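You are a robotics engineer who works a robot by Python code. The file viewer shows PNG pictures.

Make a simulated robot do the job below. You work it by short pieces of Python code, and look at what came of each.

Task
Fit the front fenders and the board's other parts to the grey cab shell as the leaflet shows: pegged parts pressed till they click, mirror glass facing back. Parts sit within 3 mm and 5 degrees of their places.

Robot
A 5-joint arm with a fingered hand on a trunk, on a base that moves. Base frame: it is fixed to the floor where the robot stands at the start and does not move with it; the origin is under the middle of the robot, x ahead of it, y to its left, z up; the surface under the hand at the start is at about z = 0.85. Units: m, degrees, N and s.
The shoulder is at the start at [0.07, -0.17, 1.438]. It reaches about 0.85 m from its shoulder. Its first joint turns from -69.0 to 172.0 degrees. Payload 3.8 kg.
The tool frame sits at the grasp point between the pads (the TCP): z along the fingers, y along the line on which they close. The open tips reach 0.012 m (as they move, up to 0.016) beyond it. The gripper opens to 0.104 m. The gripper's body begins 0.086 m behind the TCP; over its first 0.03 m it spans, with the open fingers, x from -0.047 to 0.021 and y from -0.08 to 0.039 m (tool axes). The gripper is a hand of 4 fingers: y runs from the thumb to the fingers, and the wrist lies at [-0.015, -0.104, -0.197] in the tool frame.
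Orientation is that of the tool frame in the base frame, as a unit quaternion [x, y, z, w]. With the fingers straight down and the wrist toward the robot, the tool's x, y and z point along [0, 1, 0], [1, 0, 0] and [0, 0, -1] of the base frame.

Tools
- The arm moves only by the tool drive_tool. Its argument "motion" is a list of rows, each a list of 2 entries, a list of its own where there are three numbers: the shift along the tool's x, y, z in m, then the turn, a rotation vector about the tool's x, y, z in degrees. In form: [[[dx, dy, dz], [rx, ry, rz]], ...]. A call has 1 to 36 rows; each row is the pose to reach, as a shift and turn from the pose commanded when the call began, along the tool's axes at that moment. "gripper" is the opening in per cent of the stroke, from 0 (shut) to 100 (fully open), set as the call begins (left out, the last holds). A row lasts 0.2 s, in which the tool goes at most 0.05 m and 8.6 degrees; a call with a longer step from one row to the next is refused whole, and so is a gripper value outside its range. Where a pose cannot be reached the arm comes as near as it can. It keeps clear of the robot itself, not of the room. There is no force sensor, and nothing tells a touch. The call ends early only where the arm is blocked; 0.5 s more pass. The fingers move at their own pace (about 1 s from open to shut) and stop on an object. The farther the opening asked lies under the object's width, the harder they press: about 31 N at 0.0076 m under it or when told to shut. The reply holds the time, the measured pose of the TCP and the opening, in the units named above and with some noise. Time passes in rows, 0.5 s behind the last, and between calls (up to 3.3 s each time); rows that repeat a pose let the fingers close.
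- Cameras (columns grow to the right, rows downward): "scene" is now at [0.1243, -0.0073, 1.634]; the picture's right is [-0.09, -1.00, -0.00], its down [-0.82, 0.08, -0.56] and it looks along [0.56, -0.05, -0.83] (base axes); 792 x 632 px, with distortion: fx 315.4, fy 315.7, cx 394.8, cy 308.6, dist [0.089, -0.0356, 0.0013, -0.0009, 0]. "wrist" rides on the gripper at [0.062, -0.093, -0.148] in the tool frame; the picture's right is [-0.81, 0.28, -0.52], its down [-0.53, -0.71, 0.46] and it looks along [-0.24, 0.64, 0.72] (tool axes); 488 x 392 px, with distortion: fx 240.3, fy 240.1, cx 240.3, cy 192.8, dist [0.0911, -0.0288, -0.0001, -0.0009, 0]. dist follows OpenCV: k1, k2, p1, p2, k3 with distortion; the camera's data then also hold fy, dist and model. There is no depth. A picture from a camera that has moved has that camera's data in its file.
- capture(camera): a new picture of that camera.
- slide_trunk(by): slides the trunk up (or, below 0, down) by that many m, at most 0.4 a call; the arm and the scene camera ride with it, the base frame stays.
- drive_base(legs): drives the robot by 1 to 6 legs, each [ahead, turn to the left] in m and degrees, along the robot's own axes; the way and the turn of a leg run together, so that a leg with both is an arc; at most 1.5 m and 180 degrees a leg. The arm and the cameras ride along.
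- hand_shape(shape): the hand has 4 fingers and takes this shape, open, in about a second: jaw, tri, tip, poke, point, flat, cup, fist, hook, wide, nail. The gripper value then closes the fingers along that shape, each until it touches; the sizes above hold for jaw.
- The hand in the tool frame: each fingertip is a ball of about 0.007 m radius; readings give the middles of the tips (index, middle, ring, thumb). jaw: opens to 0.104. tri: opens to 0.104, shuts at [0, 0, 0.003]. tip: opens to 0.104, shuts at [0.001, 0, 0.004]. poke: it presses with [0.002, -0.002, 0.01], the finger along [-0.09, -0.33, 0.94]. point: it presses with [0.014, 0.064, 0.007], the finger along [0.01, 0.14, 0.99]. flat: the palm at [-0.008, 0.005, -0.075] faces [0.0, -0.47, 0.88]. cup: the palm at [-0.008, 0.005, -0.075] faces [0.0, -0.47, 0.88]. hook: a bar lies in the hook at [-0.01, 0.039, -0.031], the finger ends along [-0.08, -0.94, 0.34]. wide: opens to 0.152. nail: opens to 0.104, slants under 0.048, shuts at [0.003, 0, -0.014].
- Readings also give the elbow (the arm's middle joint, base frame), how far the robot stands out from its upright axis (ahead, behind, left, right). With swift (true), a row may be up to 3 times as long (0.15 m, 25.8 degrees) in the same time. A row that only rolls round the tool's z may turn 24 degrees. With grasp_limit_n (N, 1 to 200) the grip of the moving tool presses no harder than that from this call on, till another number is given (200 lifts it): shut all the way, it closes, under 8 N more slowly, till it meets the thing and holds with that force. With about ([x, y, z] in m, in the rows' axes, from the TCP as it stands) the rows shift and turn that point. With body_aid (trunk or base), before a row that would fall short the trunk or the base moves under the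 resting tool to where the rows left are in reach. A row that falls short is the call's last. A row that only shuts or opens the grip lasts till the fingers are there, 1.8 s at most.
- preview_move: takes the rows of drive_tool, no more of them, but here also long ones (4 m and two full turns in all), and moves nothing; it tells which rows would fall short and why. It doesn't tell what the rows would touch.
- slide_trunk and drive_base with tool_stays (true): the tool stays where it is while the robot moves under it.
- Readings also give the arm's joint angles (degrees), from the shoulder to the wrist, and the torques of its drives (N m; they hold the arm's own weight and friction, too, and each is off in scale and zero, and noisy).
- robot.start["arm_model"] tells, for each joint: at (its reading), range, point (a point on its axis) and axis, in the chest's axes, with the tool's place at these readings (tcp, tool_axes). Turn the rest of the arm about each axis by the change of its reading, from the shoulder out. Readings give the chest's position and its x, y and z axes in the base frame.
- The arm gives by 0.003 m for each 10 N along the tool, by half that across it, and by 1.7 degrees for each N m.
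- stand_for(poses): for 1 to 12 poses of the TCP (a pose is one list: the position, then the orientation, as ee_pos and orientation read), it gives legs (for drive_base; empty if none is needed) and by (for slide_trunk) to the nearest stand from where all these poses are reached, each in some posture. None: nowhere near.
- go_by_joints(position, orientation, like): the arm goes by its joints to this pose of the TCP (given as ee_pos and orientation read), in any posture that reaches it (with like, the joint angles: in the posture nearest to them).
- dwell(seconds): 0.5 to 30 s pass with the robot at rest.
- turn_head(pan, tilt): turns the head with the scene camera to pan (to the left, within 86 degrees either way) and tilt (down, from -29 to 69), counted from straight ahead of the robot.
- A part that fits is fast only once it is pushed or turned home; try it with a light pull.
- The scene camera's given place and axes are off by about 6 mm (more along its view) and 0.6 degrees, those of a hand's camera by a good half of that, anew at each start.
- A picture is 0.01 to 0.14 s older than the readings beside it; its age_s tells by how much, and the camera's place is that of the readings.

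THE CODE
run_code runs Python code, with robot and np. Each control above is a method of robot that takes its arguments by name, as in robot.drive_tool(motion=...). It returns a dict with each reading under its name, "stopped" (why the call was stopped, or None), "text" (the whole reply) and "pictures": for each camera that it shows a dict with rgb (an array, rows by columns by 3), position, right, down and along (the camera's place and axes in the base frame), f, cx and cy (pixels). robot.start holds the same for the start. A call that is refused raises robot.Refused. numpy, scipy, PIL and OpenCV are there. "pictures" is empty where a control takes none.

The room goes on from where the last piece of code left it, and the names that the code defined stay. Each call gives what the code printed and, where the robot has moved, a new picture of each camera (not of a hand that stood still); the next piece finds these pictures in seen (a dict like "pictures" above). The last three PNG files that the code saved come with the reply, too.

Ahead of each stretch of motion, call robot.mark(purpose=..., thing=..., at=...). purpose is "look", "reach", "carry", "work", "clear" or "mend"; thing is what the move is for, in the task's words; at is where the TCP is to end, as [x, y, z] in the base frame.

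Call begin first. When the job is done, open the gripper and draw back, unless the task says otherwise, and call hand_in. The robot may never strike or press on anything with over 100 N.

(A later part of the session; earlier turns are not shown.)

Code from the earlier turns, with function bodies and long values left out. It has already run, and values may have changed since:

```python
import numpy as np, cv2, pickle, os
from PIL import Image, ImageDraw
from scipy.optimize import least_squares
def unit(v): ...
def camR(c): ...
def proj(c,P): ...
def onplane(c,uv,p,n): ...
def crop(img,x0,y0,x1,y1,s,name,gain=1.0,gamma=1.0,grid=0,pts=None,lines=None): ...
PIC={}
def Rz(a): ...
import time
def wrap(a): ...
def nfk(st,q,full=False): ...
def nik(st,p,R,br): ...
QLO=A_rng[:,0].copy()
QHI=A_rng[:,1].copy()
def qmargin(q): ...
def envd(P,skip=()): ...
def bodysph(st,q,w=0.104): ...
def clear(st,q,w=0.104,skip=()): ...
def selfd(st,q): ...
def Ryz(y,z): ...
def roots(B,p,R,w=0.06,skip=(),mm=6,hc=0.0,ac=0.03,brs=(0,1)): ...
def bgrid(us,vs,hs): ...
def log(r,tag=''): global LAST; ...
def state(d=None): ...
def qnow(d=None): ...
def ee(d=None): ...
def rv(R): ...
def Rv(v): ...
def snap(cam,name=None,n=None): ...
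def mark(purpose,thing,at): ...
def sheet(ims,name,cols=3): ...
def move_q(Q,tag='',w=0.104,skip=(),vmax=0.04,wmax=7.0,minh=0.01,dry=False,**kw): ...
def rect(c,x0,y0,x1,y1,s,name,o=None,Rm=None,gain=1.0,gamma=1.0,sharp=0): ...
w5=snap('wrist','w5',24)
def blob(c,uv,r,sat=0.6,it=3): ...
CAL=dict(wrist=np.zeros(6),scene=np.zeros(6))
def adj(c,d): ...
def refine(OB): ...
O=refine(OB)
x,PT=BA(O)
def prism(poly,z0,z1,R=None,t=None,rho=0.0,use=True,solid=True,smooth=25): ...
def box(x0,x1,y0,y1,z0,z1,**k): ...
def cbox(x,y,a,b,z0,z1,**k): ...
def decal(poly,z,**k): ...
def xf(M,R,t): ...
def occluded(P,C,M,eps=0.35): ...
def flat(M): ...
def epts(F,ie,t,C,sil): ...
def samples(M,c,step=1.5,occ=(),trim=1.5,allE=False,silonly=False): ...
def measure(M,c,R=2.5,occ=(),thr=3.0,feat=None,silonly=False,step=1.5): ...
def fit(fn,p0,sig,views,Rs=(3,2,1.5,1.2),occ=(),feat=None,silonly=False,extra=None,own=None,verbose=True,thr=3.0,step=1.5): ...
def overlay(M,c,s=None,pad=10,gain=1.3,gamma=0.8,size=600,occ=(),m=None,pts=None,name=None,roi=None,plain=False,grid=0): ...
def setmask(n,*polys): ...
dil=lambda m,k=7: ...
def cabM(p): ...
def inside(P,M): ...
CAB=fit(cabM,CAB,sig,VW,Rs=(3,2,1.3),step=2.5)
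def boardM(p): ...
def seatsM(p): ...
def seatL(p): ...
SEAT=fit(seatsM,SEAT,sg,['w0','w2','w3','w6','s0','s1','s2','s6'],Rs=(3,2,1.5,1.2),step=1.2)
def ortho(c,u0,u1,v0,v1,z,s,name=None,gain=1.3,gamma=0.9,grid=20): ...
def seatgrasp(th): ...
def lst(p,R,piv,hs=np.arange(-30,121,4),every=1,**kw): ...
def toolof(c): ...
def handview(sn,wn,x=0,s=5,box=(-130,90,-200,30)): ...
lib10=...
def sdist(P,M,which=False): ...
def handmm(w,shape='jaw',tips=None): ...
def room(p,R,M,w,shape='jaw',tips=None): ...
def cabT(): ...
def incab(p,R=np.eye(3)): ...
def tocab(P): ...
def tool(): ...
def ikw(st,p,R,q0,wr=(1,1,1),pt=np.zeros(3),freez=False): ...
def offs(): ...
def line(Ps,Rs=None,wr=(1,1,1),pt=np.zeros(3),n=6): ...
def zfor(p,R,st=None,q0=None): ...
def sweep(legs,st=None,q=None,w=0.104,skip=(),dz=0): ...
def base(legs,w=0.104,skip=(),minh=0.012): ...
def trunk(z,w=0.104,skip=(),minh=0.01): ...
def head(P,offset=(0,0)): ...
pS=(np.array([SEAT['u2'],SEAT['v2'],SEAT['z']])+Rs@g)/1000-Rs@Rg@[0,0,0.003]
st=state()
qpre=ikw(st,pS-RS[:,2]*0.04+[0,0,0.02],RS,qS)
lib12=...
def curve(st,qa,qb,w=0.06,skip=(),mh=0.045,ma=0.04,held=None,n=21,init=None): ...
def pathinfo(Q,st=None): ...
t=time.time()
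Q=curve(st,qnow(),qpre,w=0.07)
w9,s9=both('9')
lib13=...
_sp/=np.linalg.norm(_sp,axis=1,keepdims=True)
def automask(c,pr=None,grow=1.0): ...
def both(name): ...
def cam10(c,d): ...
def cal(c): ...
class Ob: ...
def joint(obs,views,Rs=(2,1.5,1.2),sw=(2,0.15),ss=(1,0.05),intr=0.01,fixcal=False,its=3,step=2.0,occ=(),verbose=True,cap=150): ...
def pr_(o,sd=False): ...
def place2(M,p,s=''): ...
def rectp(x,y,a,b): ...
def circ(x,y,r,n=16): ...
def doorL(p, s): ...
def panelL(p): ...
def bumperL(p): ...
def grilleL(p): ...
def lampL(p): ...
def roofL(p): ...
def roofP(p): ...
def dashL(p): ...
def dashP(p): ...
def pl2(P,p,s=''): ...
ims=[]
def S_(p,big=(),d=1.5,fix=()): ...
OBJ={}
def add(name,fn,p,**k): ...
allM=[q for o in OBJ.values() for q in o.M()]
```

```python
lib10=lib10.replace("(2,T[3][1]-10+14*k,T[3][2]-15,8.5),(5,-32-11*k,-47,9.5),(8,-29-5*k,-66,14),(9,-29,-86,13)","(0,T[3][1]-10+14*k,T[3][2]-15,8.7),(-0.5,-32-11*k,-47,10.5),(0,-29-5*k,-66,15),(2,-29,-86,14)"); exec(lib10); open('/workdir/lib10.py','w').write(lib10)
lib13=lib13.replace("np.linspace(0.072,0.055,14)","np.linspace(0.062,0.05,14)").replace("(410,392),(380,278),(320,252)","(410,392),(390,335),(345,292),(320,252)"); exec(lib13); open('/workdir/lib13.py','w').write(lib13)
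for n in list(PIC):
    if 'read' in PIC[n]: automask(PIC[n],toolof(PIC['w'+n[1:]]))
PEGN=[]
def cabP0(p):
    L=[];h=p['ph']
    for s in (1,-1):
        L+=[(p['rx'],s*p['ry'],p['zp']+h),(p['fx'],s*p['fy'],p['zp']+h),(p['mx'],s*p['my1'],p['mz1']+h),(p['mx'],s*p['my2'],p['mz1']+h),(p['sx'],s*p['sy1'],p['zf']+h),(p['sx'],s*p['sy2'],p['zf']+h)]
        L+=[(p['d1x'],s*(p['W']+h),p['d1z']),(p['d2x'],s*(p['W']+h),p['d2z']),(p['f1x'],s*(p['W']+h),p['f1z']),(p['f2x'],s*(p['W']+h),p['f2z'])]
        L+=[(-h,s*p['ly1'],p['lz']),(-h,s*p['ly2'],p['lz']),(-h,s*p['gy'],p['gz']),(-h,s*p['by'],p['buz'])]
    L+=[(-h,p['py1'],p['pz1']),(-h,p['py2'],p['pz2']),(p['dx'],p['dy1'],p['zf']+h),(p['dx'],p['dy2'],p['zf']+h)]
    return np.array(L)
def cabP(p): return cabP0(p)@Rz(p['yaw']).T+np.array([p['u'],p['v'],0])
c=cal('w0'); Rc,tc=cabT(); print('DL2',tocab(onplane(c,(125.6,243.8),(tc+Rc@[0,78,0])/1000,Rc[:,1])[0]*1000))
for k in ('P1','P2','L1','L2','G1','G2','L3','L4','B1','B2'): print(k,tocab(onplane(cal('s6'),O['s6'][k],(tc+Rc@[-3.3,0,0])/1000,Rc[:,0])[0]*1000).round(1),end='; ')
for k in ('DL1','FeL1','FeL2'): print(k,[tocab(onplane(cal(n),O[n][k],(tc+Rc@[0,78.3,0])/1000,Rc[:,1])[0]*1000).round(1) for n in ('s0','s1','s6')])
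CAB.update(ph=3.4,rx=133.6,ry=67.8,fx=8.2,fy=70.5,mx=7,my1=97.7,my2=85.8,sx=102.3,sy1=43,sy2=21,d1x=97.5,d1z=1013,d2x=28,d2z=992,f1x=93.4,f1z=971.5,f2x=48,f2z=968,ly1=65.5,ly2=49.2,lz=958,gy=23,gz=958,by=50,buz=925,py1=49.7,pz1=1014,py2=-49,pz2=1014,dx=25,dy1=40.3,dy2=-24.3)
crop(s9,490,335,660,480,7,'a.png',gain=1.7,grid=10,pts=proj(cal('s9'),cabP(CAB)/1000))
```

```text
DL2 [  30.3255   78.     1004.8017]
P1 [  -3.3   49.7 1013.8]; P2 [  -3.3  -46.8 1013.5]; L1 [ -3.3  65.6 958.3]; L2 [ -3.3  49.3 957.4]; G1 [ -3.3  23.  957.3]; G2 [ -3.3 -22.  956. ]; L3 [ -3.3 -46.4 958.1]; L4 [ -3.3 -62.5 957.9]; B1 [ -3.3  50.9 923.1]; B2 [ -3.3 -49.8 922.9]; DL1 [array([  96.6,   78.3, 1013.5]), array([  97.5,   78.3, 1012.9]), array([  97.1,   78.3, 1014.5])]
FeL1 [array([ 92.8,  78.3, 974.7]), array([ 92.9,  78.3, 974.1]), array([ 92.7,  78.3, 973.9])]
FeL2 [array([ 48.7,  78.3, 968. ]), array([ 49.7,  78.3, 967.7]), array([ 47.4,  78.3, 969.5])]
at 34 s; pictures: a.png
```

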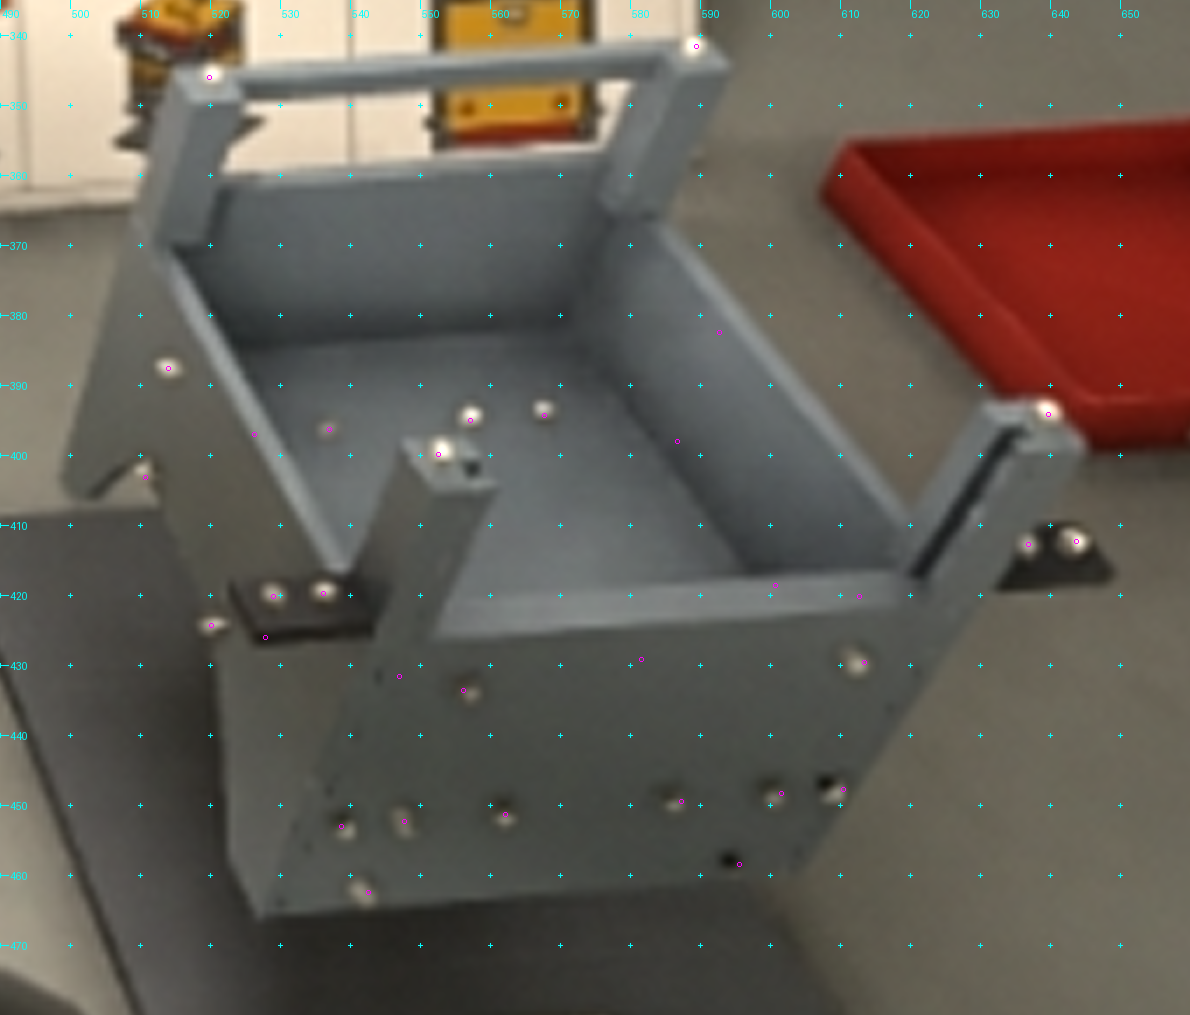

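```python
CAB.update(d2x=30.3,d2z=1004.8,f1x=92.8,f1z=974,f2x=48.5,f2z=968,ly1=64,ly2=48,py1=48.5,py2=-48.5,pz1=1016,pz2=1016,lz=959.5,gz=959,buz=925,ph=4)
sg=S_(CAB); sg.update(s0=.5,s1=.5,s2=.5,s3=.5,sw=.5,fpw=.5,yaw=1)
OBJ['cab']=Ob('cab',cabM,CAB,sg,pts=cabP)
# first guess for the close view
c=PIC['w9']; c['own']=np.zeros(6)
P=np.array([PT['rH1'],PT['rH2'],(np.array([SEAT['u2'],SEAT['v2'],SEAT['z']])+Rz(SEAT['yaw2'])@[4.5,0,76])/1000]); uv=np.array([(51,279.3),(72.5,286),(201.5,254)])
o=least_squares(lambda d:np.r_[(proj(adj(cal('w9'),np.r_[d,0,0,0]),P)-uv).ravel(),d/5],np.zeros(3)); c['own'][:3]=o.x; print(o.x,o.fun)
VW=['w0','w2','w3','w6','w8','w9','s0','s1','s2','s3','s6','s8','s9']
t=time.time(); joint(list(OBJ.values()),VW,Rs=(2.5,1.6,1.2),its=2); print(time.time()-t)
for o in OBJ.values(): pr_(o)
for n in ('w0','w2','w3','w6','w8','w9'):
    c=PIC[n]; p,R=toolof(c); d=c['read']; pe,Re=ee(d); pf,Rf=nfk(state(d),qnow(d)); cc=camR(c); w=cc@c['own'][3:]
    print(n,'tcp shift by own',(cc@c['own'][:3]+np.cross(np.radians(w),p-c['position'])*1000).round(1),' ee-cam',((pe-p)*1000).round(1),rv(Re@R.T).round(2),' fk-cam',((pf-p)*1000).round(1),rv(Rf@R.T).round(2))
```

```text
[-3.5696 -2.1136  3.5374] [ 0.2574 -0.665   0.0388  1.2167 -0.5376 -0.6952 -0.7139 -0.4227  0.7075]
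wrist [ 1.98  2.48  1.28  0.22  0.25 -0.09 -0.   -0.   -0.   -0.  ] [1.02 0.98 0.89 0.08 0.08 0.09 0.01 0.01 0.01 0.01]
scene [ 6.13  7.82  9.93 -0.46  0.27  0.51 -0.   -0.   -0.    0.  ] [0.72 0.71 0.95 0.03 0.06 0.07 0.01 0.01 0.01 0.01]
w0 1304 0.28 own(C) [-1.1 -0.9  0.8] [-0.15 -0.01  0.01]
w2 1175 0.21 own(C) [ 1.2 -0.8  0.4] [-0.05  0.12  0.08]
w3 1178 0.21 own(C) [ 0.2 -0.5 -0.1] [0.03 0.14 0.08]
w6 1880 0.23 own(C) [-0.9 -0.7 -0.2] [-0.05 -0.06 -0.09]
w8 855 0.19 own(C) [0.9 0.1 0.7] [-0.03  0.06 -0.12]
w9 374 0.15 own(C) [ 1.3  0.3 -3.1] [ 0.02 -0.07  0.15]
s0 1475 0.19 own(C) [0.  0.2 0.6] [ 0.01  0.01 -0.  ]
s1 1938 0.23 own(C) [-0.2  0.3  0.6] [-0.05  0.05  0.01]
s2 1472 0.2 own(C) [0.1 0.  0.1] [-0.01  0.01  0.  ]
s3 1551 0.2 own(C) [ 0.1 -0.2 -0.1] [ 0.01  0.01 -0.  ]
s6 1769 0.2 own(C) [-0.  -0.2 -0.3] [0.02 0.   0.  ]
s8 754 0.17 own(C) [ 0.2  0.8 -0.5] [ 0.02  0.02 -0.02]
s9 1553 0.21 own(C) [-0.2 -0.3 -0.5] [ 0.01 -0.    0.02]
13.674635171890259
doors u1=601.3 v1=-6.6 yaw1=6.1 u2=571.0 v2=-340.4 yaw2=182.5 z=859.6 L=116.5 H=44.1 t=0.6 cx=14.1 cy=19.7 sx=0.3 sy=-11.5 sl=104.2 sw=4.8 hx=-40.8 hy=11.7 hl=18.3 hw=5.0
panel u=551.4 v=-98.8 yaw=1.9 z=859.1 H=48.1 t=1.1 x0=-66.3 x1=66.2 x2=71.8 x3=-72.9 sy=-10.6 sl=124.1 sw=4.6
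bumper u=627.5 v=-206.8 yaw=87.9 z=852.2 L=149.9 H=21.4 t=11.9 wy=-0.4 wl=36.4 ww=12.9 ox=47.9 oy=-0.5 ol=18.4 ow=7.2
grille u=696.2 v=-91.8 yaw=-80.1 z=852.1 L=68.0 H=24.3 t=10.5
lamps u1=840.0 v1=-114.3 yaw1=79.1 u2=686.4 v2=19.6 yaw2=-0.2 z=852.0 L=29.3 H=22.7 t=8.7 lx=7.4 ly=1.3 lr=5.9 lz=1.6
roof u=751.1 v=-270.1 yaw=9.4 z=859.0 L=143.1 W=154.8 t=1.0 kx=-3.2 kl=42.9 kw=42.8 kh=16.6 vl=19.6 vw=135.8 vz=0.7 bx=-51.0 by=54.3 hx=53.2 hy=8.9 pz=5.3
dash u=777.3 v=35.1 yaw=-87.5 z=851.9 T=19.4 L=111.5 H=53.9 bl=19.6 by=32.5 bw=24.4 b0=35.6 b1=45.9 dy=28.8 dd=15.4 dr=6.8 px=22.5
seats cl=39.1 cw=40.0 ch=14.0 b0=0.0 bt=8.3 bw=37.1 bh=65.0 h0=0.7 ht=6.8 hw=18.6 hh=77.1 yaw1=98.2 u1=865.7 v1=-66.2 yaw2=90.4 u2=861.4 v2=-307.1 z=852.3 pi=0.1 ph=6.0
cab u=420.1 v=-593.6 yaw=-0.6 W=74.7 L=140.3 tw=5.7 zt=1029.3 zb=909.1 zp=1085.3 a0=16.5 a1=50.8 za=963.5 fpl=13.8 fpw=14.5 rpl=14.0 rpw=14.5 m0=0.2 m1=14.2 mw=103.9 mz0=1031.8 mz1=1037.4 s0=0.5 s1=3.1 s2=7.0 s3=13.8 sw=60.1 tf=10.1 ztf=1029.3 tr=6.5 ztr=1043.4 bl=5.8 bz=1075.7 zf=973.2 b0=-24.7 b1=164.5 bw=95.2 bz1=855.5 ph=3.3 rx=133.7 ry=66.9 fx=8.2 fy=70.0 mx=6.9 my1=97.3 my2=85.3 sx=101.9 sy1=42.9 sy2=20.9 d1x=97.1 d1z=1013.4 d2x=32.5 d2z=1004.1 f1x=92.3 f1z=973.8 f2x=47.8 f2z=968.1 ly1=64.6 ly2=48.6 lz=956.5 gy=22.3 gz=955.9 by=50.0 buz=922.7 py1=48.8 pz1=1013.4 py2=-47.8 pz2=1012.6 dx=25.1 dy1=40.2 dy2=-24.3
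w0 tcp shift by own [-1.1 -1.3  1. ]  ee-cam [ 0.2 -1.2  0.5] [ 0.07  0.06 -0.  ]  fk-cam [ 1.2 -1.7  0.5] [ 0.02 -0.01 -0.08]
w2 tcp shift by own [ 0.9 -0.8  0.2]  ee-cam [-0.5 -0.8  0.3] [ 0.01 -0.05  0.06]  fk-cam [ 0.1 -0.8 -0.3] [-0.04  0.04  0.07]
w3 tcp shift by own [-0.2 -0.3 -0.3]  ee-cam [-0.2 -1.   0. ] [-0.05  0.01  0.08]  fk-cam [-0.4 -1.  -0. ] [0.05 0.03 0.04]
w6 tcp shift by own [-0.6 -0.9 -0.2]  ee-cam [-0.6 -0.  -0.2] [-0.06  0.07  0.04]  fk-cam [-0.1 -1.1 -0.6] [-0.05  0.02 -0.04]
w8 tcp shift by own [0.9 0.  0.7]  ee-cam [ 0.7 -0.7  1. ] [-0.05 -0.1  -0.24]  fk-cam [-0.6 -1.3  0.8] [-0.02 -0.06 -0.05]
w9 tcp shift by own [ 1.8  0.5 -3. ]  ee-cam [2.2 0.1 0.8] [ 0.02 -0.02  0.03]  fk-cam [0.7 0.2 0.3] [ 0.01 -0.06  0.07]
at 34 s; pictures: none, as the robot has not moved
```

```python
ZB=852.2
for k in ('doors','panel','roof'):
    o=OBJ[k]; dz=o.p['z']-ZB
    for q in ('t','kh','vz','pz'):
        if q in o.p: o.p[q]+=dz
    o.p['z']=ZB
CAB=OBJ['cab'].p; SEAT=OBJ['seats'].p
lib14=r'''
def truetool(n):
    c=PIC[n]; return toolof(adj(c,c['own'])) if c.get('own') is not None else toolof(c)
def offs(true=None):
    st=state(); pm,Rm=tool() if true is None else true; q0=qnow(); p0,R0=nfk(st,q0); return st,q0,pm-p0,Rm@R0.T
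def line(Ps,Rs=None,wr=(1,1,1),pt=np.zeros(3),n=6,true=None):
    """joint vias for straight pieces of the true tool pose; Ps in m"""
    st,q,dp,dR=offs(true); pa,Ra=nfk(st,q); Q=[]
    if Rs is None: Rs=[dR@Ra]*len(Ps)
    for p,R in zip(Ps,Rs):
        pb,Rb=p-dp,dR.T@R; w=rv(Rb@Ra.T)
        for t in np.linspace(0,1,n+1)[1:]:
            q=ikw(st,pa+(pb-pa)*t,Rv(w*t)@Ra,q,wr,pt); Q.append(q)
        pa,Ra=pb,Rb
    P,R=nfk(st,q); line.err=rv(Rb.T@R); print('orientation left over (tool axes)',line.err.round(2)); return Q
def locate(n,M,occ=(),sd=(2.5,0.2),Rs=(4,2.5,1.5,1.2),init=None,verbose=True,extra=None):
    """fit the picture's own camera correction to the fixed model M"""
    c=PIC[n]; c['own']=np.zeros(6) if init is None else np.array(init,float); i0=c['own'].copy()
    fit(lambda p:M,{}, {},[n],Rs=Rs,occ=occ,own=np.array([sd[0]]*3+[sd[1]]*3),verbose=False,extra=extra); c['own']=i0+fit.own[0]
    if verbose:
        m=fit.ms[0]; cc=cal(n); e=((proj(cc,epts(flat(M),m['ie'],m['t'],cc['position']*1000,m['sil'])/1000)-m['pt'])*m['n']).sum(1)
        p,R=toolof(c); pt,Rt=truetool(n); pe,Re=ee(c['read']); print(n,'n',len(e),'mad %.2f'%(1.48*np.median(np.abs(e))),'true-cam',((pt-p)*1000).round(2),rv(Rt@R.T).round(2),'ee-cam',((pe-p)*1000).round(1))
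    return truetool(n)
def carry_own(a,b):
    """start value for picture b from the world error found in picture a"""
    ca,cb=PIC[a],PIC[b]; M=camR(cb).T@camR(ca); return np.r_[M@ca['own'][:3],M@ca['own'][3:]]
def tipsov(n): p,R=truetool('w'+n[1:]); return np.array([p+R@np.array(f) for f in PIC[n]['read']['fingertips']])*1000
'''
open('/workdir/lib14.py','w').write(lib14); exec(lib14)
def seatgrasp(th):
    t=np.radians(th); Rg=Ryz([0,-1,0],[-np.sin(t),0,-np.cos(t)]); return np.array([4.1,0,71.0])-Rg@[0,-0.7,3.5],Rg
g,Rg=seatgrasp(47); Rs=Rz(SEAT['yaw2']); pS=(np.array([SEAT['u2'],SEAT['v2'],SEAT['z']])+Rs@g)/1000; RS=Rs@Rg
Q=line([pS-RS[:,2]*0.012,pS],[RS,RS],wr=(1,0.15,1),pt=np.array([0,0,0.0035]),true=truetool('w9'))
allM=lambda ex=():[q for k,o in OBJ.items() if k not in ex for q in o.M()]
print(room(pS*1000,RS,allM(),43,'tip'))
move_q(Q,'at seat2',w=0.043,skip=('parts',),vmax=0.015)
w10,s10=both('10')
Mloc=OBJ['seats'].M()[4:]+OBJ['roof'].M()
pt,Rt=locate('w10',Mloc,init=carry_own('w9','w10'))
print('off target (tool axes, mm)',RS.T@(pt+Rt@[0,0,0.0035]-pS-RS@[0,0,0.0035])*1000,rv(RS.T@Rt))
overlay(Mloc,'w10',size=900,roi=(100,150,290,310),pts=tipsov('w10'),name='a.png',gain=1.8)
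```

```text
orientation left over (tool axes) [ 0.01 -0.79  0.01]
{'index': 5.3, 'middle': 17.3, 'ring': 30.5, 'thumb': 4.8, 'palm': 68.7, 'wrist': 106.8, 'cam': 112.0}
5 rows {'hand': 0.05, 'at': 0.0, 'arm': 0.097, 'self': 0.267, 'qm': 37.8} every row is in reach
t 36.1 stop None | st [ 0.0152 -0.2712 72.337   1.2905] q [ 15.5  61.1  39.8 -70.1  28.6] 
  tcp [ 0.8607 -0.3009  0.9283] y [ 0.9999  0.0123 -0.0054] z [ 0.0056 -0.7428 -0.6694] w 0.0428 tip
w10 n 528 mad 0.19 true-cam [ 0.4  -0.63 -3.58] [ 0.08 -0.07  0.08] ee-cam [-1.2 -1.5 -0.3]
off target (tool axes, mm) [0.7068 0.2821 0.1947] [-0.2113 -0.9992 -0.414 ]
at 36 s; pictures: scene, wrist, a.png
```

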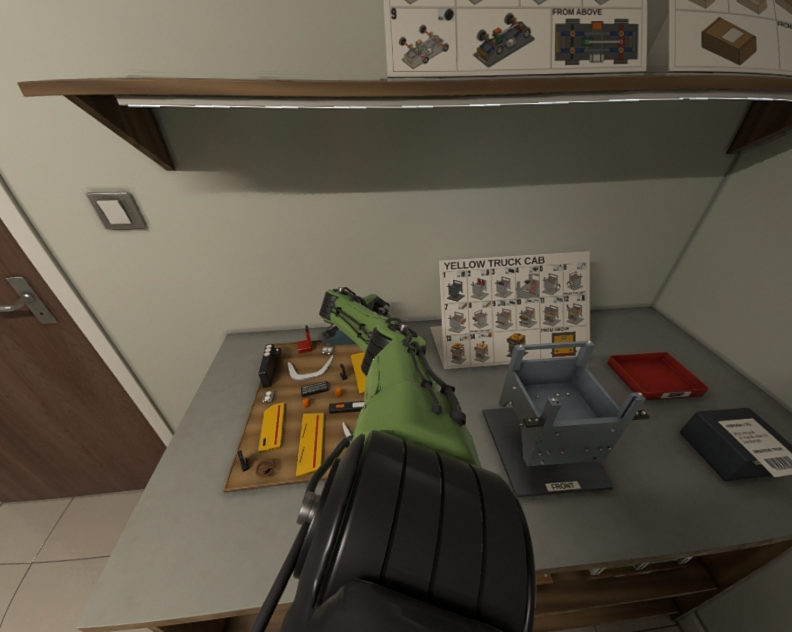

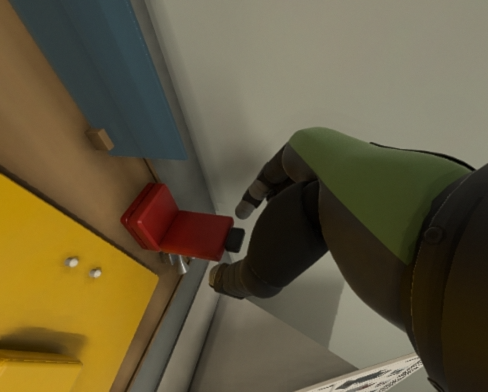

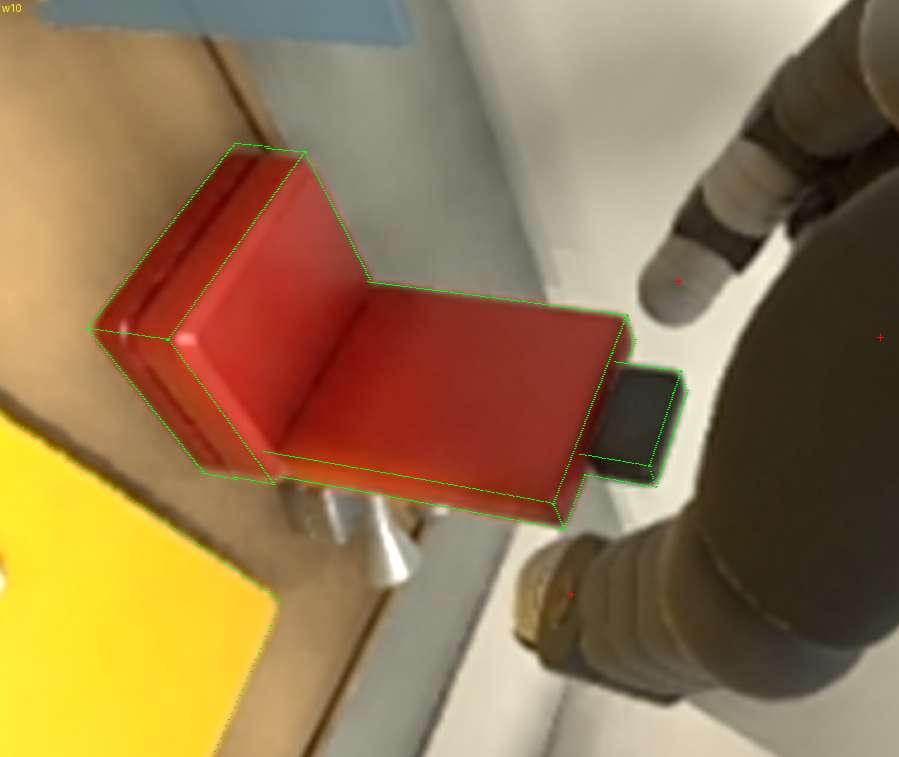

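```python
def seatgrasp(th):
    t=np.radians(th); Rg=Ryz([0,-1,0],[-np.sin(t),0,-np.cos(t)]); return np.array([4.1,0,73.0])-Rg@[0,-0.7,3.5],Rg
g,Rg=seatgrasp(48); pS=(np.array([SEAT['u2'],SEAT['v2'],SEAT['z']])+Rs@g)/1000; RS=Rs@Rg
Q=line([pS],[RS],wr=(1,0.15,1),pt=np.array([0,0,0.0035]),true=truetool('w10'),n=2)
move_q(Q,'at seat2',w=0.043,skip=('parts',),vmax=0.015)
def grip(pc,n=1,**kw):
    r=log(robot.drive_tool(motion=[[[0,0,0],[0,0,0]]]*n,gripper=pc,**kw),'grip'); print('grip',r['stopped'],r['gripper_width'],r['fingertips']); return r
grip(0)
w11,s11=both('11')
pt,Rt=locate('w11',OBJ['roof'].M(),init=carry_own('w10','w11'),sd=(1,0.1))
overlay(Mloc,'w11',size=900,roi=(100,150,290,310),pts=tipsov('w11'),name='a.png',gain=1.8)
```

```text
orientation left over (tool axes) [ 0.   -0.05  0.  ]
1 rows {'hand': 0.051, 'at': 0.0, 'arm': 0.096, 'self': 0.267, 'qm': 37.8} every row is in reach
t 36.6 stop None | st [ 0.0151 -0.2713 72.337   1.2905] q [ 15.   61.3  40.6 -70.9  29.4] 
  tcp [ 0.8617 -0.3002  0.9313] y [1.     0.004  0.0044] z [ 0.0059 -0.7431 -0.6691] w 0.0428 tip
grip None 0.0136 [[0.0021, 0.0147, 0.0045], [-0.0083, -0.0032, -0.0538], [-0.0253, -0.0051, -0.0624], [0.0003, -0.0174, 0.0034]]
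w11 n 265 mad 0.15 true-cam [ 0.6  -0.2  -3.31] [ 0.05 -0.11  0.1 ] ee-cam [ 0.1 -1.3  0.4]
at 39 s; pictures: scene, wrist, a.png
```

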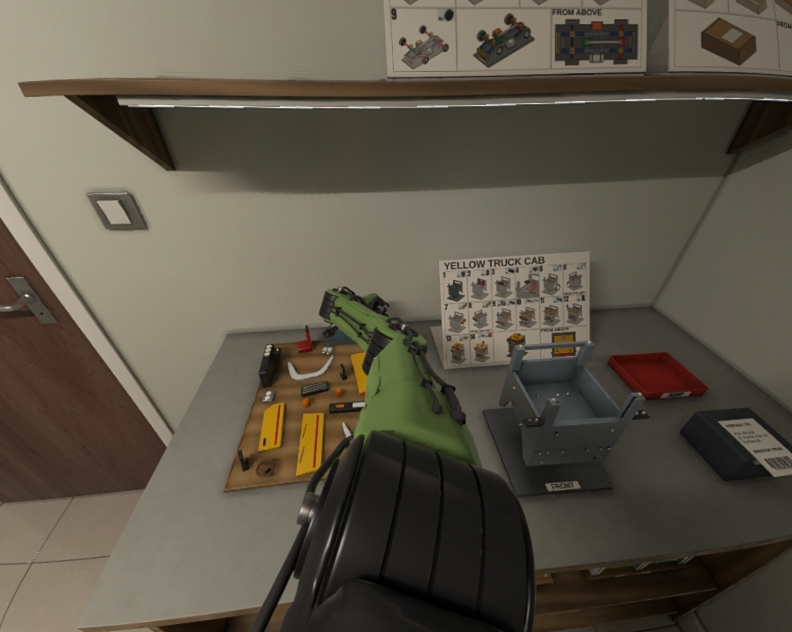

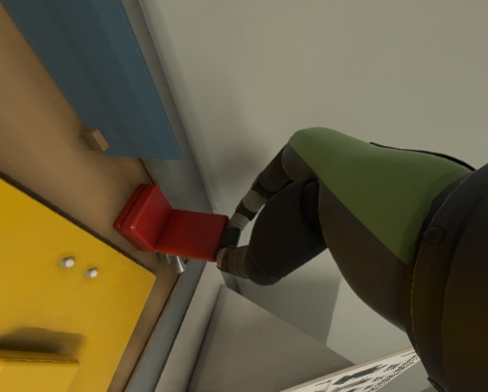

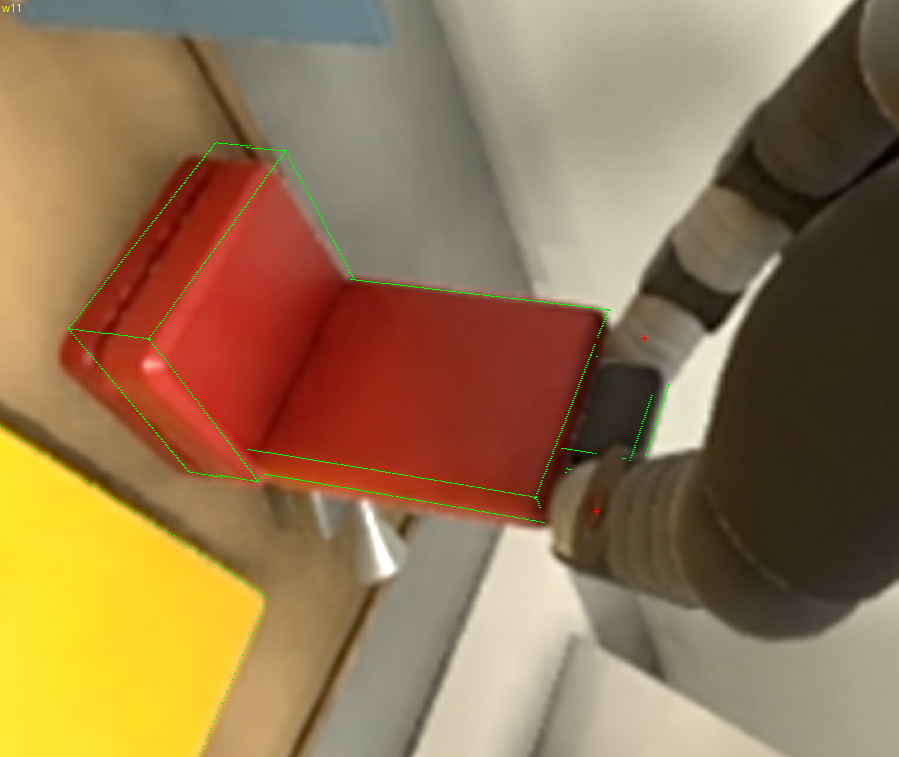

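```python
mark('carry','seat',np.array([0.535,-0.56,1.05]))
pt,Rt=truetool('w11')
Q=line([pt+[0,0,0.03],pt+[-0.03,0.0,0.10]],true=(pt,Rt))
move_q(Q,'lift seat2',w=0.02,skip=('parts',),vmax=0.03)
w12,s12=both('12')
lib15=r'''
def inhand(L,G0,views,sig=(3,3,3,5,5,5),Rs=(5,3,2,1.3),ctr=np.zeros(3),free=None,p0=None,extra=None,feat=None,silonly=False,occ=()):
    """G=(t mm,R): the part's frame in the tool frame. L: model list, or function of shape parameters"""
    t0,R0=G0; ks=['tx','ty','tz','rx','ry','rz']
    def G(p):
        dR=Rv([p['rx'],p['ry'],p['rz']]); return dR@(t0-ctr)+ctr+np.array([p['tx'],p['ty'],p['tz']]),dR@R0
    TT={v:truetool('w'+v[1:]) for v in views}
    def fn(p,cam):
        t,R=G(p); pt,Rt=TT[cam['name']]; return xf(L(p) if callable(L) else L,Rt@R,pt*1000+Rt@t)
    sg=dict(zip(ks,sig)); sg.update(free or {}); p={**dict.fromkeys(ks,0.),**(p0 or {})}
    p=fit(fn,p,sg,views,Rs=Rs,step=1.0,extra=(None if extra is None else lambda p,cs:extra(G(p))),feat=feat,silonly=silonly,occ=occ); inhand.p=p; inhand.Ms=fit.Ms
    return G(p)
def Gfrom(n,t,R):
    pt,Rt=truetool(n); return Rt.T@(t-pt*1000),Rt.T@R
def toolfor(G,t,R):
    """tool pose (m) that puts the held part at t (mm), R"""
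    Rt=R@G[1].T; return (t-Rt@G[0])/1000,Rt
def partat(n,G):
    pt,Rt=truetool(n); return pt*1000+Rt@G[0],Rt@G[1]
def heldsph(L,G):
    V=np.unique(np.round(flat(L)[0],1),axis=0); V=V[np.linspace(0,len(V)-1,min(len(V),24)).astype(int)]; return np.c_[(V@G[1].T+G[0])/1000,np.full(len(V),0.002)]
'''
open('/workdir/lib15.py','w').write(lib15); exec(lib15)
G0=Gfrom('w11',np.array([SEAT['u2'],SEAT['v2'],SEAT['z']]),Rz(SEAT['yaw2']))
GS=inhand(seatL(SEAT),G0,['w12'],ctr=np.array([0,0,3.5])); print(GS)
overlay(inhand.Ms[0],'w12',size=700,name='a.png',gain=1.8)
rect(w5,0.215,0.165,0.29,0.25,12000,'b.png',gain=1.4,sharp=0.7)
```

```text
orientation left over (tool axes) [ 6.57 -8.46  4.56]
5 rows {'hand': 0.057, 'at': 0.27, 'arm': 0.097, 'self': 0.268, 'qm': 20.4} every row is in reach
t 40.1 stop None | st [ 0.0155 -0.2718 72.337   1.2908] q [ 14.1  67.4  54.5 -94.4  25.1] 
  tcp [ 0.8322 -0.3012  1.0317] y [ 0.9911 -0.1332 -0.0031] z [-0.1127 -0.8255 -0.553 ] w 0.0136 tip
tx=0.47(0.13) ty=-0.95(0.17) tz=-0.12(0.32) rx=-2.61(0.19) ry=1.83(0.32) rz=-0.80(0.15)
   w12:n398/0.22
(array([53.8499, -0.2139, 54.3578]), array([[ 0.6454, -0.0189, -0.7636],
       [-0.0436, -0.999 , -0.0122],
       [-0.7626,  0.0412, -0.6455]]))
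at 40 s; pictures: scene, wrist, a.png, b.png
```

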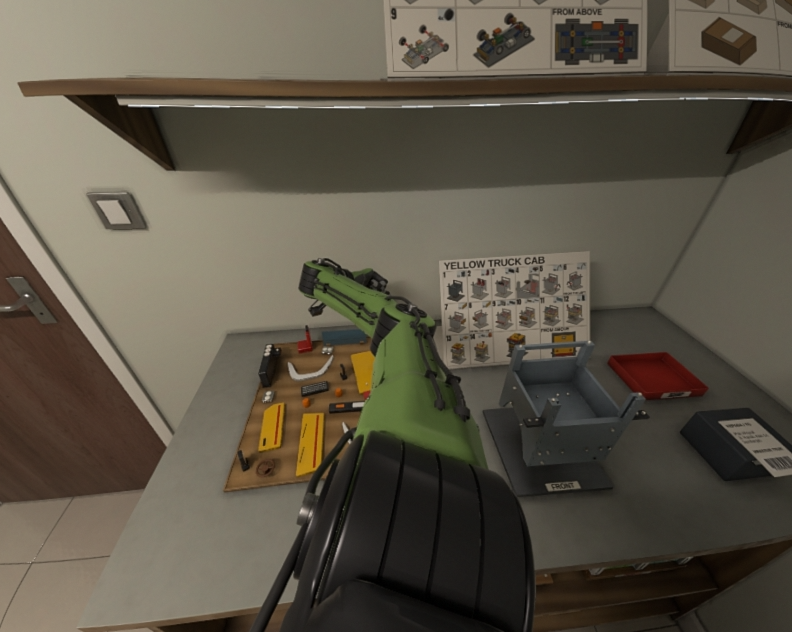

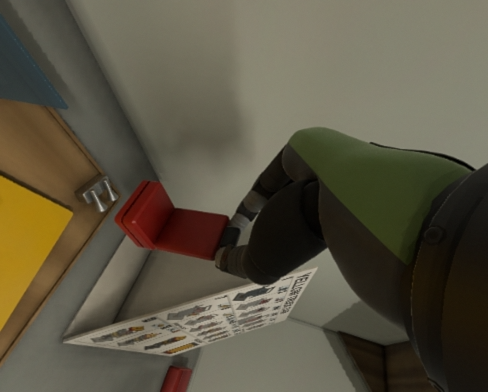

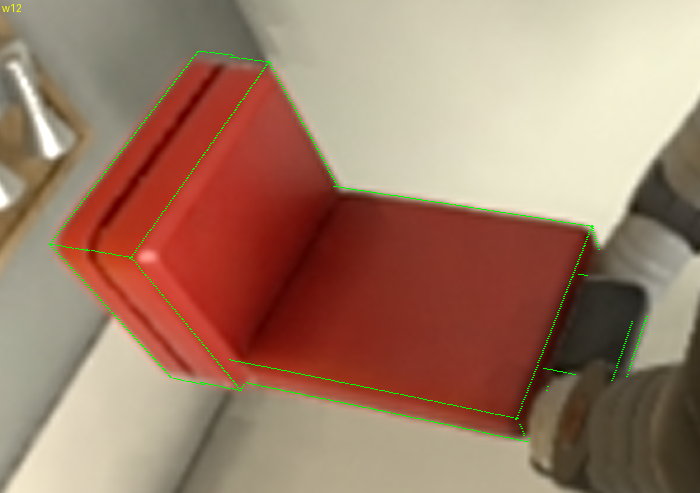

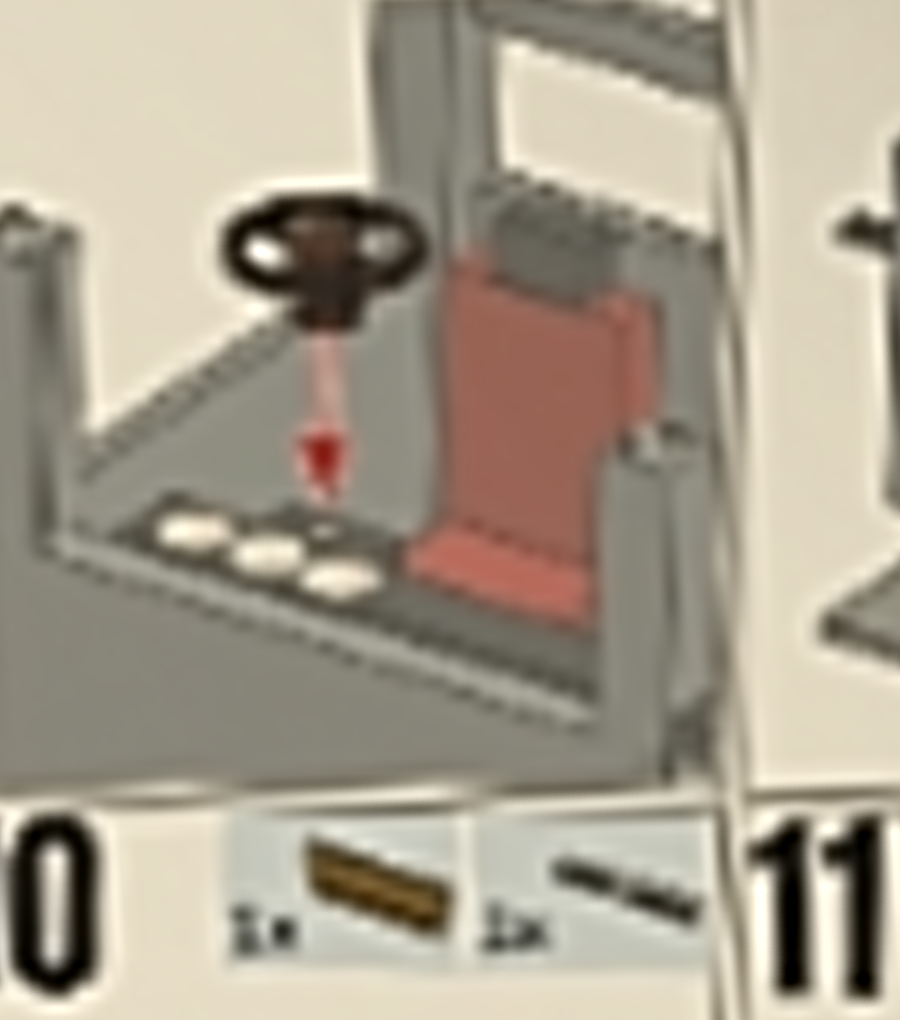

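```python
def cabL(p=None): return cabM({**(p or CAB),'u':0,'v':0,'yaw':0})
def leafcam(img,x,name='leaf'):
    az,el,dist,f,cx,cy,roll=x; d=np.array([np.cos(np.radians(el))*np.cos(np.radians(az)),np.cos(np.radians(el))*np.sin(np.radians(az)),-np.sin(np.radians(el))])
    r=unit(np.cross(d,[0,0,1])); dn=np.cross(d,r); R=np.c_[r,dn,d]@Rz(roll)
    return dict(rgb=img,position=np.array([0.07,0,1.0])-d*dist,right=R[:,0],down=R[:,1],along=R[:,2],f=f*dist*1000,fy=f*dist*1000,cx=cx,cy=cy,dist=np.zeros(5),name=name)
img=np.array(rect(w5,0.215,0.165,0.29,0.25,12000,None,gain=1.4)).astype(np.float32)
P3=np.array([(0,60,1029.3),(0,-60,1085.3),(0,-74.7,1085.3),(14,-74.7,1085.3),(8.2,-70,1088),(8.2,70,1088),(140,60.5,1043.4),(0,-60,1029.3),(140,60.5,1075.7),(14,60,1085.3)])/1000
uv=np.array([(45,552),(610,455),(665,470),(700,440),(650,440),(15,222),(500,172),(597,735),(497,35),(75,228)])
o=least_squares(lambda x:np.r_[(proj(leafcam(img,x),P3)-uv).ravel(),(x[2]-0.7)*10,x[6]*5],[35,25,0.7,5.5,450,500,0]); print(o.x,o.fun.round(0)); xl=o.x
small=cv2.resize(img,None,fx=0.125,fy=0.125,interpolation=cv2.INTER_AREA); xs=xl.copy(); xs[3:6]/=8; xs[4:6]-=0.4375
lc=leafcam(small,xs); lc['mask']=np.zeros(small.shape[:2],bool); lc['mask'][97:]=True; lc['mask'][:,89:]=True; lc['mask'][22:65,26:54]=True
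DASH=OBJ['dash'].p
fn=lambda p: cabL()+xf(seatL(SEAT),Rz(180),np.array([p['sx'],32,CAB['zf']]))+xf(dashL(DASH),np.eye(3),np.array([p['dx'],p['dy'],CAB['zf']]))
p=fit(fn,dict(sx=122,dx=25,dy=0),dict(sx=6,dx=5,dy=5),[lc],own=np.array([8,8,15,1.5,1.5,1]),Rs=(3,2,1.5),step=1,thr=2)
overlay(fn(p),fit.cams[0],roi=(0,0,92,100),size=900,gain=1,gamma=1,name='a.png')
```

```text
[ 35.9385  30.1394   1.3877   5.4489 547.5396 617.262    1.0014] [  1.  -7. -21.  -4.  -3.   5.   9.   2.  16.  -6.  -1.  -1.  -1.   8.  -4.   3.  -2.  -8.   5.   9.   7.   5.]
sx=117.56(0.29) dx=21.75(0.25) dy=-2.74(0.31)
   leaf:n733/0.60
   own leaf [-15.63  -4.16  15.04  -0.2    0.65  -0.2 ]
at 40 s; pictures: a.png
```

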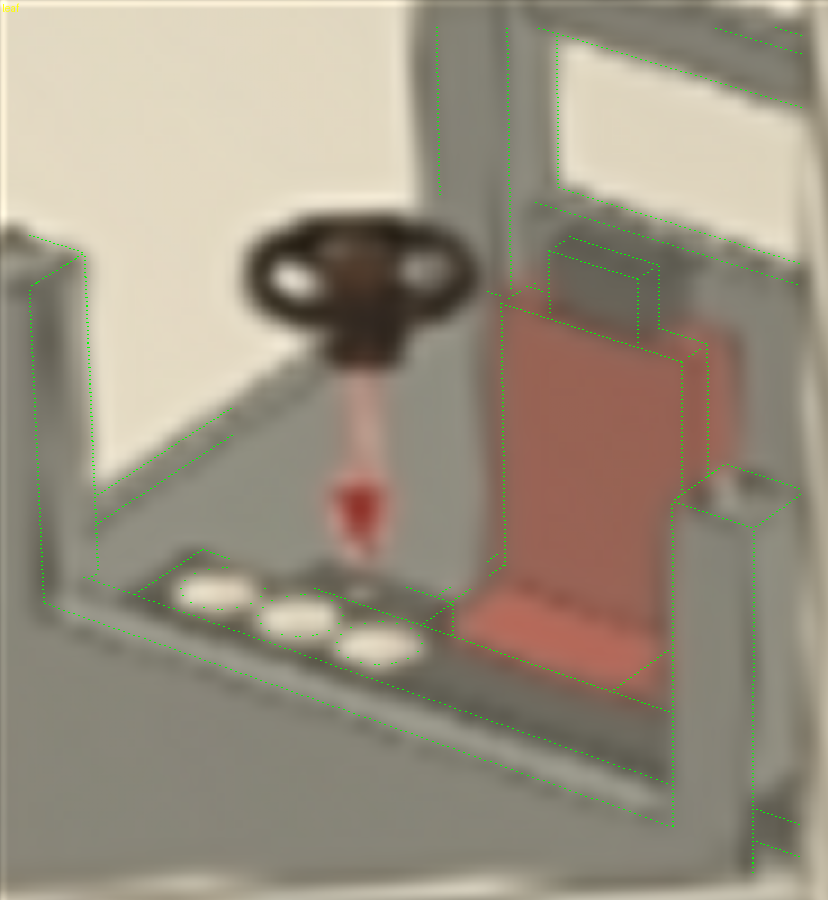

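```python
def hfor(p,R,z,q0=None,piv=None,hs=np.arange(-30,125,0.5)):
    piv=state() if piv is None else piv; S=np.c_[np.full(len(hs),piv[0]),np.full(len(hs),piv[1]),hs,np.full(len(hs),z)]; out=[]
    for br in (0,1):
        q,res,ok=nik(S,p,R,br); m=np.nonzero(ok[1:]&ok[:-1]&(res[1:]*res[:-1]<=0)&(qmargin(q[1:])>4))[0]
        for i in m: t=res[i]/(res[i]-res[i+1]); out.append((hs[i]+t*(hs[i+1]-hs[i]),q[i]+t*(q[i+1]-q[i])))
    if q0 is not None: out.sort(key=lambda o:np.linalg.norm(o[1]-q0))
    return out
def seatplace(y): return incab([CAB['sx']+SEAT['cl']/2,y,CAB['zf']],Rz(180))
tP,RP=seatplace(31.9); pP,RT=toolfor(GS,tP,RP); print(pP,RT.T,room(pP*1000,RT,cabM(CAB),28,'tip'))
h,qP=hfor(pP,RT,state()[3],[-27,106,115,12,21])[0]; stP=np.r_[state()[:2],h,state()[3]]; print(h,qP,clear(stP,qP,0.02,('cab',)),selfd(stP,qP))
qH=ikw(stP,pP+[-0.02,0,0.135],RT,qP); print(qH,rv(RT.T@nfk(stP,qH)[1]))
held=heldsph(seatL(SEAT),GS)
def heldlow(st,q,held): p,R=nfk(st,q); return (p+held[:,:3]@R.T)[:,2].min()
print('seat lowest',heldlow(stP,qH,held),sweep([[0,h-state()[2]]],q=qH,w=0.02))
Q=curve(state(),qnow(),qH,w=0.02,held=held); pathinfo(Q)
for dz in (0.1,0.07,0.04,0.02,0.01):
    q=ikw(stP,pP+[0,0,dz],RT,qP); print(dz,q.round(0),rv(RT.T@nfk(stP,q)[1]).round(1))
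```

```text
[ 0.5352 -0.5616  1.0494] [[-0.6451  0.0261 -0.7636]
 [ 0.0549  0.9984 -0.0122]
 [ 0.7621 -0.0497 -0.6455]] {'index': 3.1, 'middle': 16.8, 'ring': 8.7, 'thumb': 11.4, 'palm': 18.6, 'wrist': 40.7, 'cam': 30.0}
2.8282977822277107 [-29.8376 102.8845 116.5029   6.3105  19.145 ] (np.float64(0.18576065520666063), np.float64(0.056192040926515155)) 0.29070072694207794
[-17.8937 113.7505  97.241   56.502   40.4164] [-23.0474  14.0693  -4.2695]
seat lowest 1.1054870533901622 {'hand': 0.079, 'arm': 0.117, 'umax': 0.016, 'end': array([ 0.0155, -0.2718,  2.8283,  1.2908])}
path len 0.722 direct 0.556 via [ 0.84 -0.1   1.07] [0.76 0.06 1.07] [0.61 0.13 1.12]
0.1 [-21. 112. 101.  44.  35.] [-17.    9.4  -2.5]
0.07 [-24. 109. 104.  38.  31.] [-15.2   7.8  -1.8]
0.04 [-26. 107. 107.  30.  27.] [-11.9   5.6  -1. ]
0.02 [-28. 105. 110.  22.  24.] [-8.1  3.7 -0.5]
0.01 [-29. 104. 112.  16.  22.] [-5.2  2.4 -0.1]
at 40 s; pictures: none, as the robot has not moved
```

```python
lib16=r'''
def sens(S,p,R,br):
    _,r0,_=nik(S,p,R,br); return np.stack([(nik(S,p+0.001*e,R,br)[1]-r0)*10 for e in np.eye(3)],-1)
def cands(p,R,G,**kw):
    """rows: u,v,h,z,q1..q5,sens(3),hand,arm"""
    kw.setdefault('skip',('cab','parts','leaf')); kw.setdefault('hc',-0.02); out=[]
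    for br in (0,1):
        r=roots(G,p,R,brs=(br,),**kw)
        if len(r): S=np.c_[G[r[:,0].astype(int)],r[:,1]]; out.append(np.c_[S,r[:,2:7],sens(S,p,R,br),r[:,8:10]])
    return np.concatenate(out) if out else np.zeros((0,14))
def pc(C,n=12):
    for r in C[:n]: print('  u %.2f v %.2f h %3.0f z %.3f q'%tuple(r[:4]),r[4:9].round(0),'sens',r[9:12].round(1),'arm %.3f'%r[13])
def route(a,b):
    """legs from base pose a to b (u,v,h), and a cost"""
    d=np.array(b[:2])-np.array(a[:2]); L=np.linalg.norm(d)
    if L<0.012: return [[0,wrap(b[2]-a[2])]],abs(wrap(b[2]-a[2]))/90*0.7
    best=None
    for s in (1,-1):
        hd=np.degrees(np.arctan2(s*d[1],s*d[0])); t1=wrap(hd-a[2]); t2=wrap(b[2]-hd); c=(abs(t1)+abs(t2))/90*0.7+L+0.1
        if best is None or c<best[1]: best=([l for l in [[0,t1],[s*L,0],[0,t2]] if abs(l[0])>0 or abs(l[1])>0.4],c)
    return best
'''
open('/workdir/lib16.py','w').write(lib16); exec(lib16)
G=bgrid([0.015,-0.05,-0.12,-0.2,-0.28],np.arange(-0.85,0.3,0.05),np.arange(-30,121,3))
t=time.time(); C=cands(pP,RT,G,w=0.03); print(len(C),time.time()-t)
sn=np.linalg.norm(C[:,9:12],axis=1); print(np.percentile(sn,[0,10,50,90]))
pc(C[np.argsort(sn)],12); print()
rc=np.array([route(state(),r[:3])[1] for r in C]); k=np.argsort(rc+0.5*sn+0.5*np.abs(C[:,11])+np.abs(C[:,3]-1.29)+np.linalg.norm(C[:,4:9]-qnow(),axis=1)/200); pc(C[k],14)
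```

```text
528 0.49193501472473145
[ 0.8601  1.5201  4.7621 12.1823]
  u 0.01 v -0.70 h  48 z 1.458 q [-17.  22. 123. -49. -38.] sens [ 0.8 -0.   0.3] arm 0.056
  u -0.12 v -0.85 h  24 z 1.464 q [ 31. -16.  62. -36. -80.] sens [ 0.6 -0.8 -0.2] arm 0.056
  u -0.05 v -0.75 h  57 z 1.459 q [-13.  36. 113. -47. -22.] sens [0.9 0.2 0.5] arm 0.056
  u -0.12 v -0.85 h  27 z 1.448 q [ 30. -14.  69. -41. -78.] sens [ 0.6 -0.9 -0.2] arm 0.056
  u -0.05 v -0.70 h  54 z 1.471 q [-19.  39. 114. -41. -19.] sens [0.9 0.6 0.3] arm 0.056
  u -0.12 v -0.85 h  60 z 1.309 q [-53. 140. 109. -45.  90.] sens [-0.4  0.5  0.9] arm 0.056
  u -0.05 v -0.80 h  54 z 1.466 q [ -1.  21. 106. -49. -39.] sens [ 0.9 -0.4  0.4] arm 0.056
  u -0.12 v -0.80 h  54 z 1.270 q [-46. 140. 115. -42.  85.] sens [-0.3  0.1  1. ] arm 0.056
  u -0.12 v -0.85 h  72 z 1.468 q [-10.  48.  95. -41.  -4.] sens [0.8 0.4 0.6] arm 0.056
  u -0.05 v -0.80 h  57 z 1.452 q [ -4.  26. 110. -51. -32.] sens [ 0.9 -0.3  0.5] arm 0.054
  u 0.01 v -0.75 h  45 z 1.436 q [ -7.   8. 121. -57. -55.] sens [ 0.9 -0.7  0.2] arm 0.051
  u -0.20 v -0.85 h  60 z 1.270 q [-50. 135.  94. -27.  84.] sens [-0.6  0.   1. ] arm 0.056

  u -0.12 v -0.80 h  69 z 1.450 q [-17.  55. 102. -41.   4.] sens [0.8 0.9 0.5] arm 0.056
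  u -0.05 v -0.70 h  54 z 1.471 q [-19.  39. 114. -41. -19.] sens [0.9 0.6 0.3] arm 0.056
  u -0.12 v -0.85 h  72 z 1.468 q [-10.  48.  95. -41.  -4.] sens [0.8 0.4 0.6] arm 0.056
  u -0.12 v -0.85 h  75 z 1.438 q [-18.  60. 101. -44.  11.] sens [0.7 0.9 0.6] arm 0.056
  u -0.05 v -0.75 h  57 z 1.459 q [-13.  36. 113. -47. -22.] sens [0.9 0.2 0.5] arm 0.056
  u 0.01 v -0.70 h  48 z 1.458 q [-17.  22. 123. -49. -38.] sens [ 0.8 -0.   0.3] arm 0.056
  u -0.05 v -0.80 h  54 z 1.466 q [ -1.  21. 106. -49. -39.] sens [ 0.9 -0.4  0.4] arm 0.056
  u -0.05 v -0.75 h  60 z 1.422 q [-18.  47. 120. -52.  -8.] sens [0.9 0.7 0.7] arm 0.056
  u -0.05 v -0.80 h  57 z 1.452 q [ -4.  26. 110. -51. -32.] sens [ 0.9 -0.3  0.5] arm 0.054
  u -0.05 v -0.80 h  60 z 1.437 q [ -7.  33. 113. -54. -24.] sens [ 1.  -0.1  0.7] arm 0.053
  u -0.05 v -0.80 h  63 z 1.422 q [-11.  41. 117. -56. -15.] sens [0.9 0.1 0.8] arm 0.053
  u 0.01 v -0.75 h  45 z 1.436 q [ -7.   8. 121. -57. -55.] sens [ 0.9 -0.7  0.2] arm 0.051
  u -0.05 v -0.80 h  66 z 1.404 q [-16.  51. 120. -58.  -2.] sens [0.8 0.6 0.9] arm 0.055
  u 0.01 v -0.70 h  51 z 1.409 q [-19.  33. 132. -58. -26.] sens [0.9 0.3 0.6] arm 0.048
at 40 s; pictures: none, as the robot has not moved
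```

```python
st=state(); hd=np.radians(st[2])
G=np.array([[st[0]-d*np.cos(hd),st[1]-d*np.sin(hd),st[2]+t] for d in np.arange(0.36,0.62,0.03) for t in (0,-3,-6,-10)])
C=cands(pP,RT,G,w=0.03); C=C[C[:,5]<90]; pc(C,40)
```

```text
u -0.13 v -0.73 h  62 z 1.396 q [-28.  74. 111. -39.  21.] sens [ 1.   3.3 -0.9] arm 0.056
  u -0.15 v -0.79 h  69 z 1.394 q [-30.  78. 105. -40.  29.] sens [ 0.9  3.6 -1.2] arm 0.056
  u -0.15 v -0.79 h  69 z 1.469 q [-18.  56.  95. -34.   4.] sens [0.9 1.  0.3] arm 0.056
at 40 s; pictures: none, as the robot has not moved
```

```python
C=cands(pP,RT,np.array([[-0.05,-0.75,58.]]),w=0.03); C=C[C[:,5]<90]; pc(C); r0=C[np.argmax(C[:,3])]; stP=r0[:4]; qP=r0[4:9]
qH=ikw(stP,pP+[-0.015,0,0.14],RT,qP); print(qH,rv(RT.T@nfk(stP,qH)[1]),heldlow(stP,qH,held))
legs,_=route(state(),stP); st1=np.r_[state()[:3],stP[3]]; print(legs,sweep(legs,st=st1,q=qH,w=0.02))
mark('carry','seat',pP)
trunk(stP[3],w=0.02)
Q=curve(state(),qnow(),qH,w=0.02,held=held); pathinfo(Q)
move_q(Q,'carry',w=0.02)
w13,s13=both('13')
base(route(state(),stP)[0],w=0.02)
head([0.5,-0.59,1.0])
w14,s14=both('14')
print(zfor(pP,RT,q0=qP))
```

```text
u -0.05 v -0.75 h  58 z 1.447 q [-14.  39. 116. -49. -18.] sens [0.9 0.3 0.6] arm 0.056
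[-13.5635  56.5518 136.1468 -66.602   -2.105 ] [-1.8467 -6.1112  4.2637] 1.1087588289690484
[[0, np.float64(9.858991257630976)], [np.float64(-0.4826485693783024), 0], [0, np.float64(-24.19596592558679)]] {'hand': 0.085, 'arm': 0.098, 'umax': 0.016, 'end': array([-0.05  , -0.75  , 58.    ,  1.4466])}
trunk None [ 0.0155 -0.2717 72.337   1.4472]
path len 0.476 direct 0.461 via [ 0.78 -0.19  1.17] [ 0.71 -0.09  1.16] [ 0.62 -0.01  1.17]
18 rows {'hand': 0.081, 'at': 0.0, 'arm': 0.105, 'self': 0.185, 'qm': 7.9} every row is in reach
t 47.1 stop None | st [ 0.0148 -0.2723 72.337   1.4475] q [-13.4  57.1 136.2 -67.   -1.2] 
  tcp [0.523  0.0511 1.1934] y [-0.1665  0.9836  0.0699] z [ 0.8083  0.1767 -0.5616] w 0.0135 tip
{'hand': 0.088, 'arm': 0.101, 'umax': 0.015, 'end': array([-0.05  , -0.75  , 58.    ,  1.4475])}
base None [-0.0519 -0.7498 57.3117  1.4466]
(np.float64(1.458134871610038), array([-13.1253,  36.3111, 113.2006, -46.8537, -21.0445]), np.float64(-0.5000814273765151))
at 53 s; pictures: scene, wrist
```

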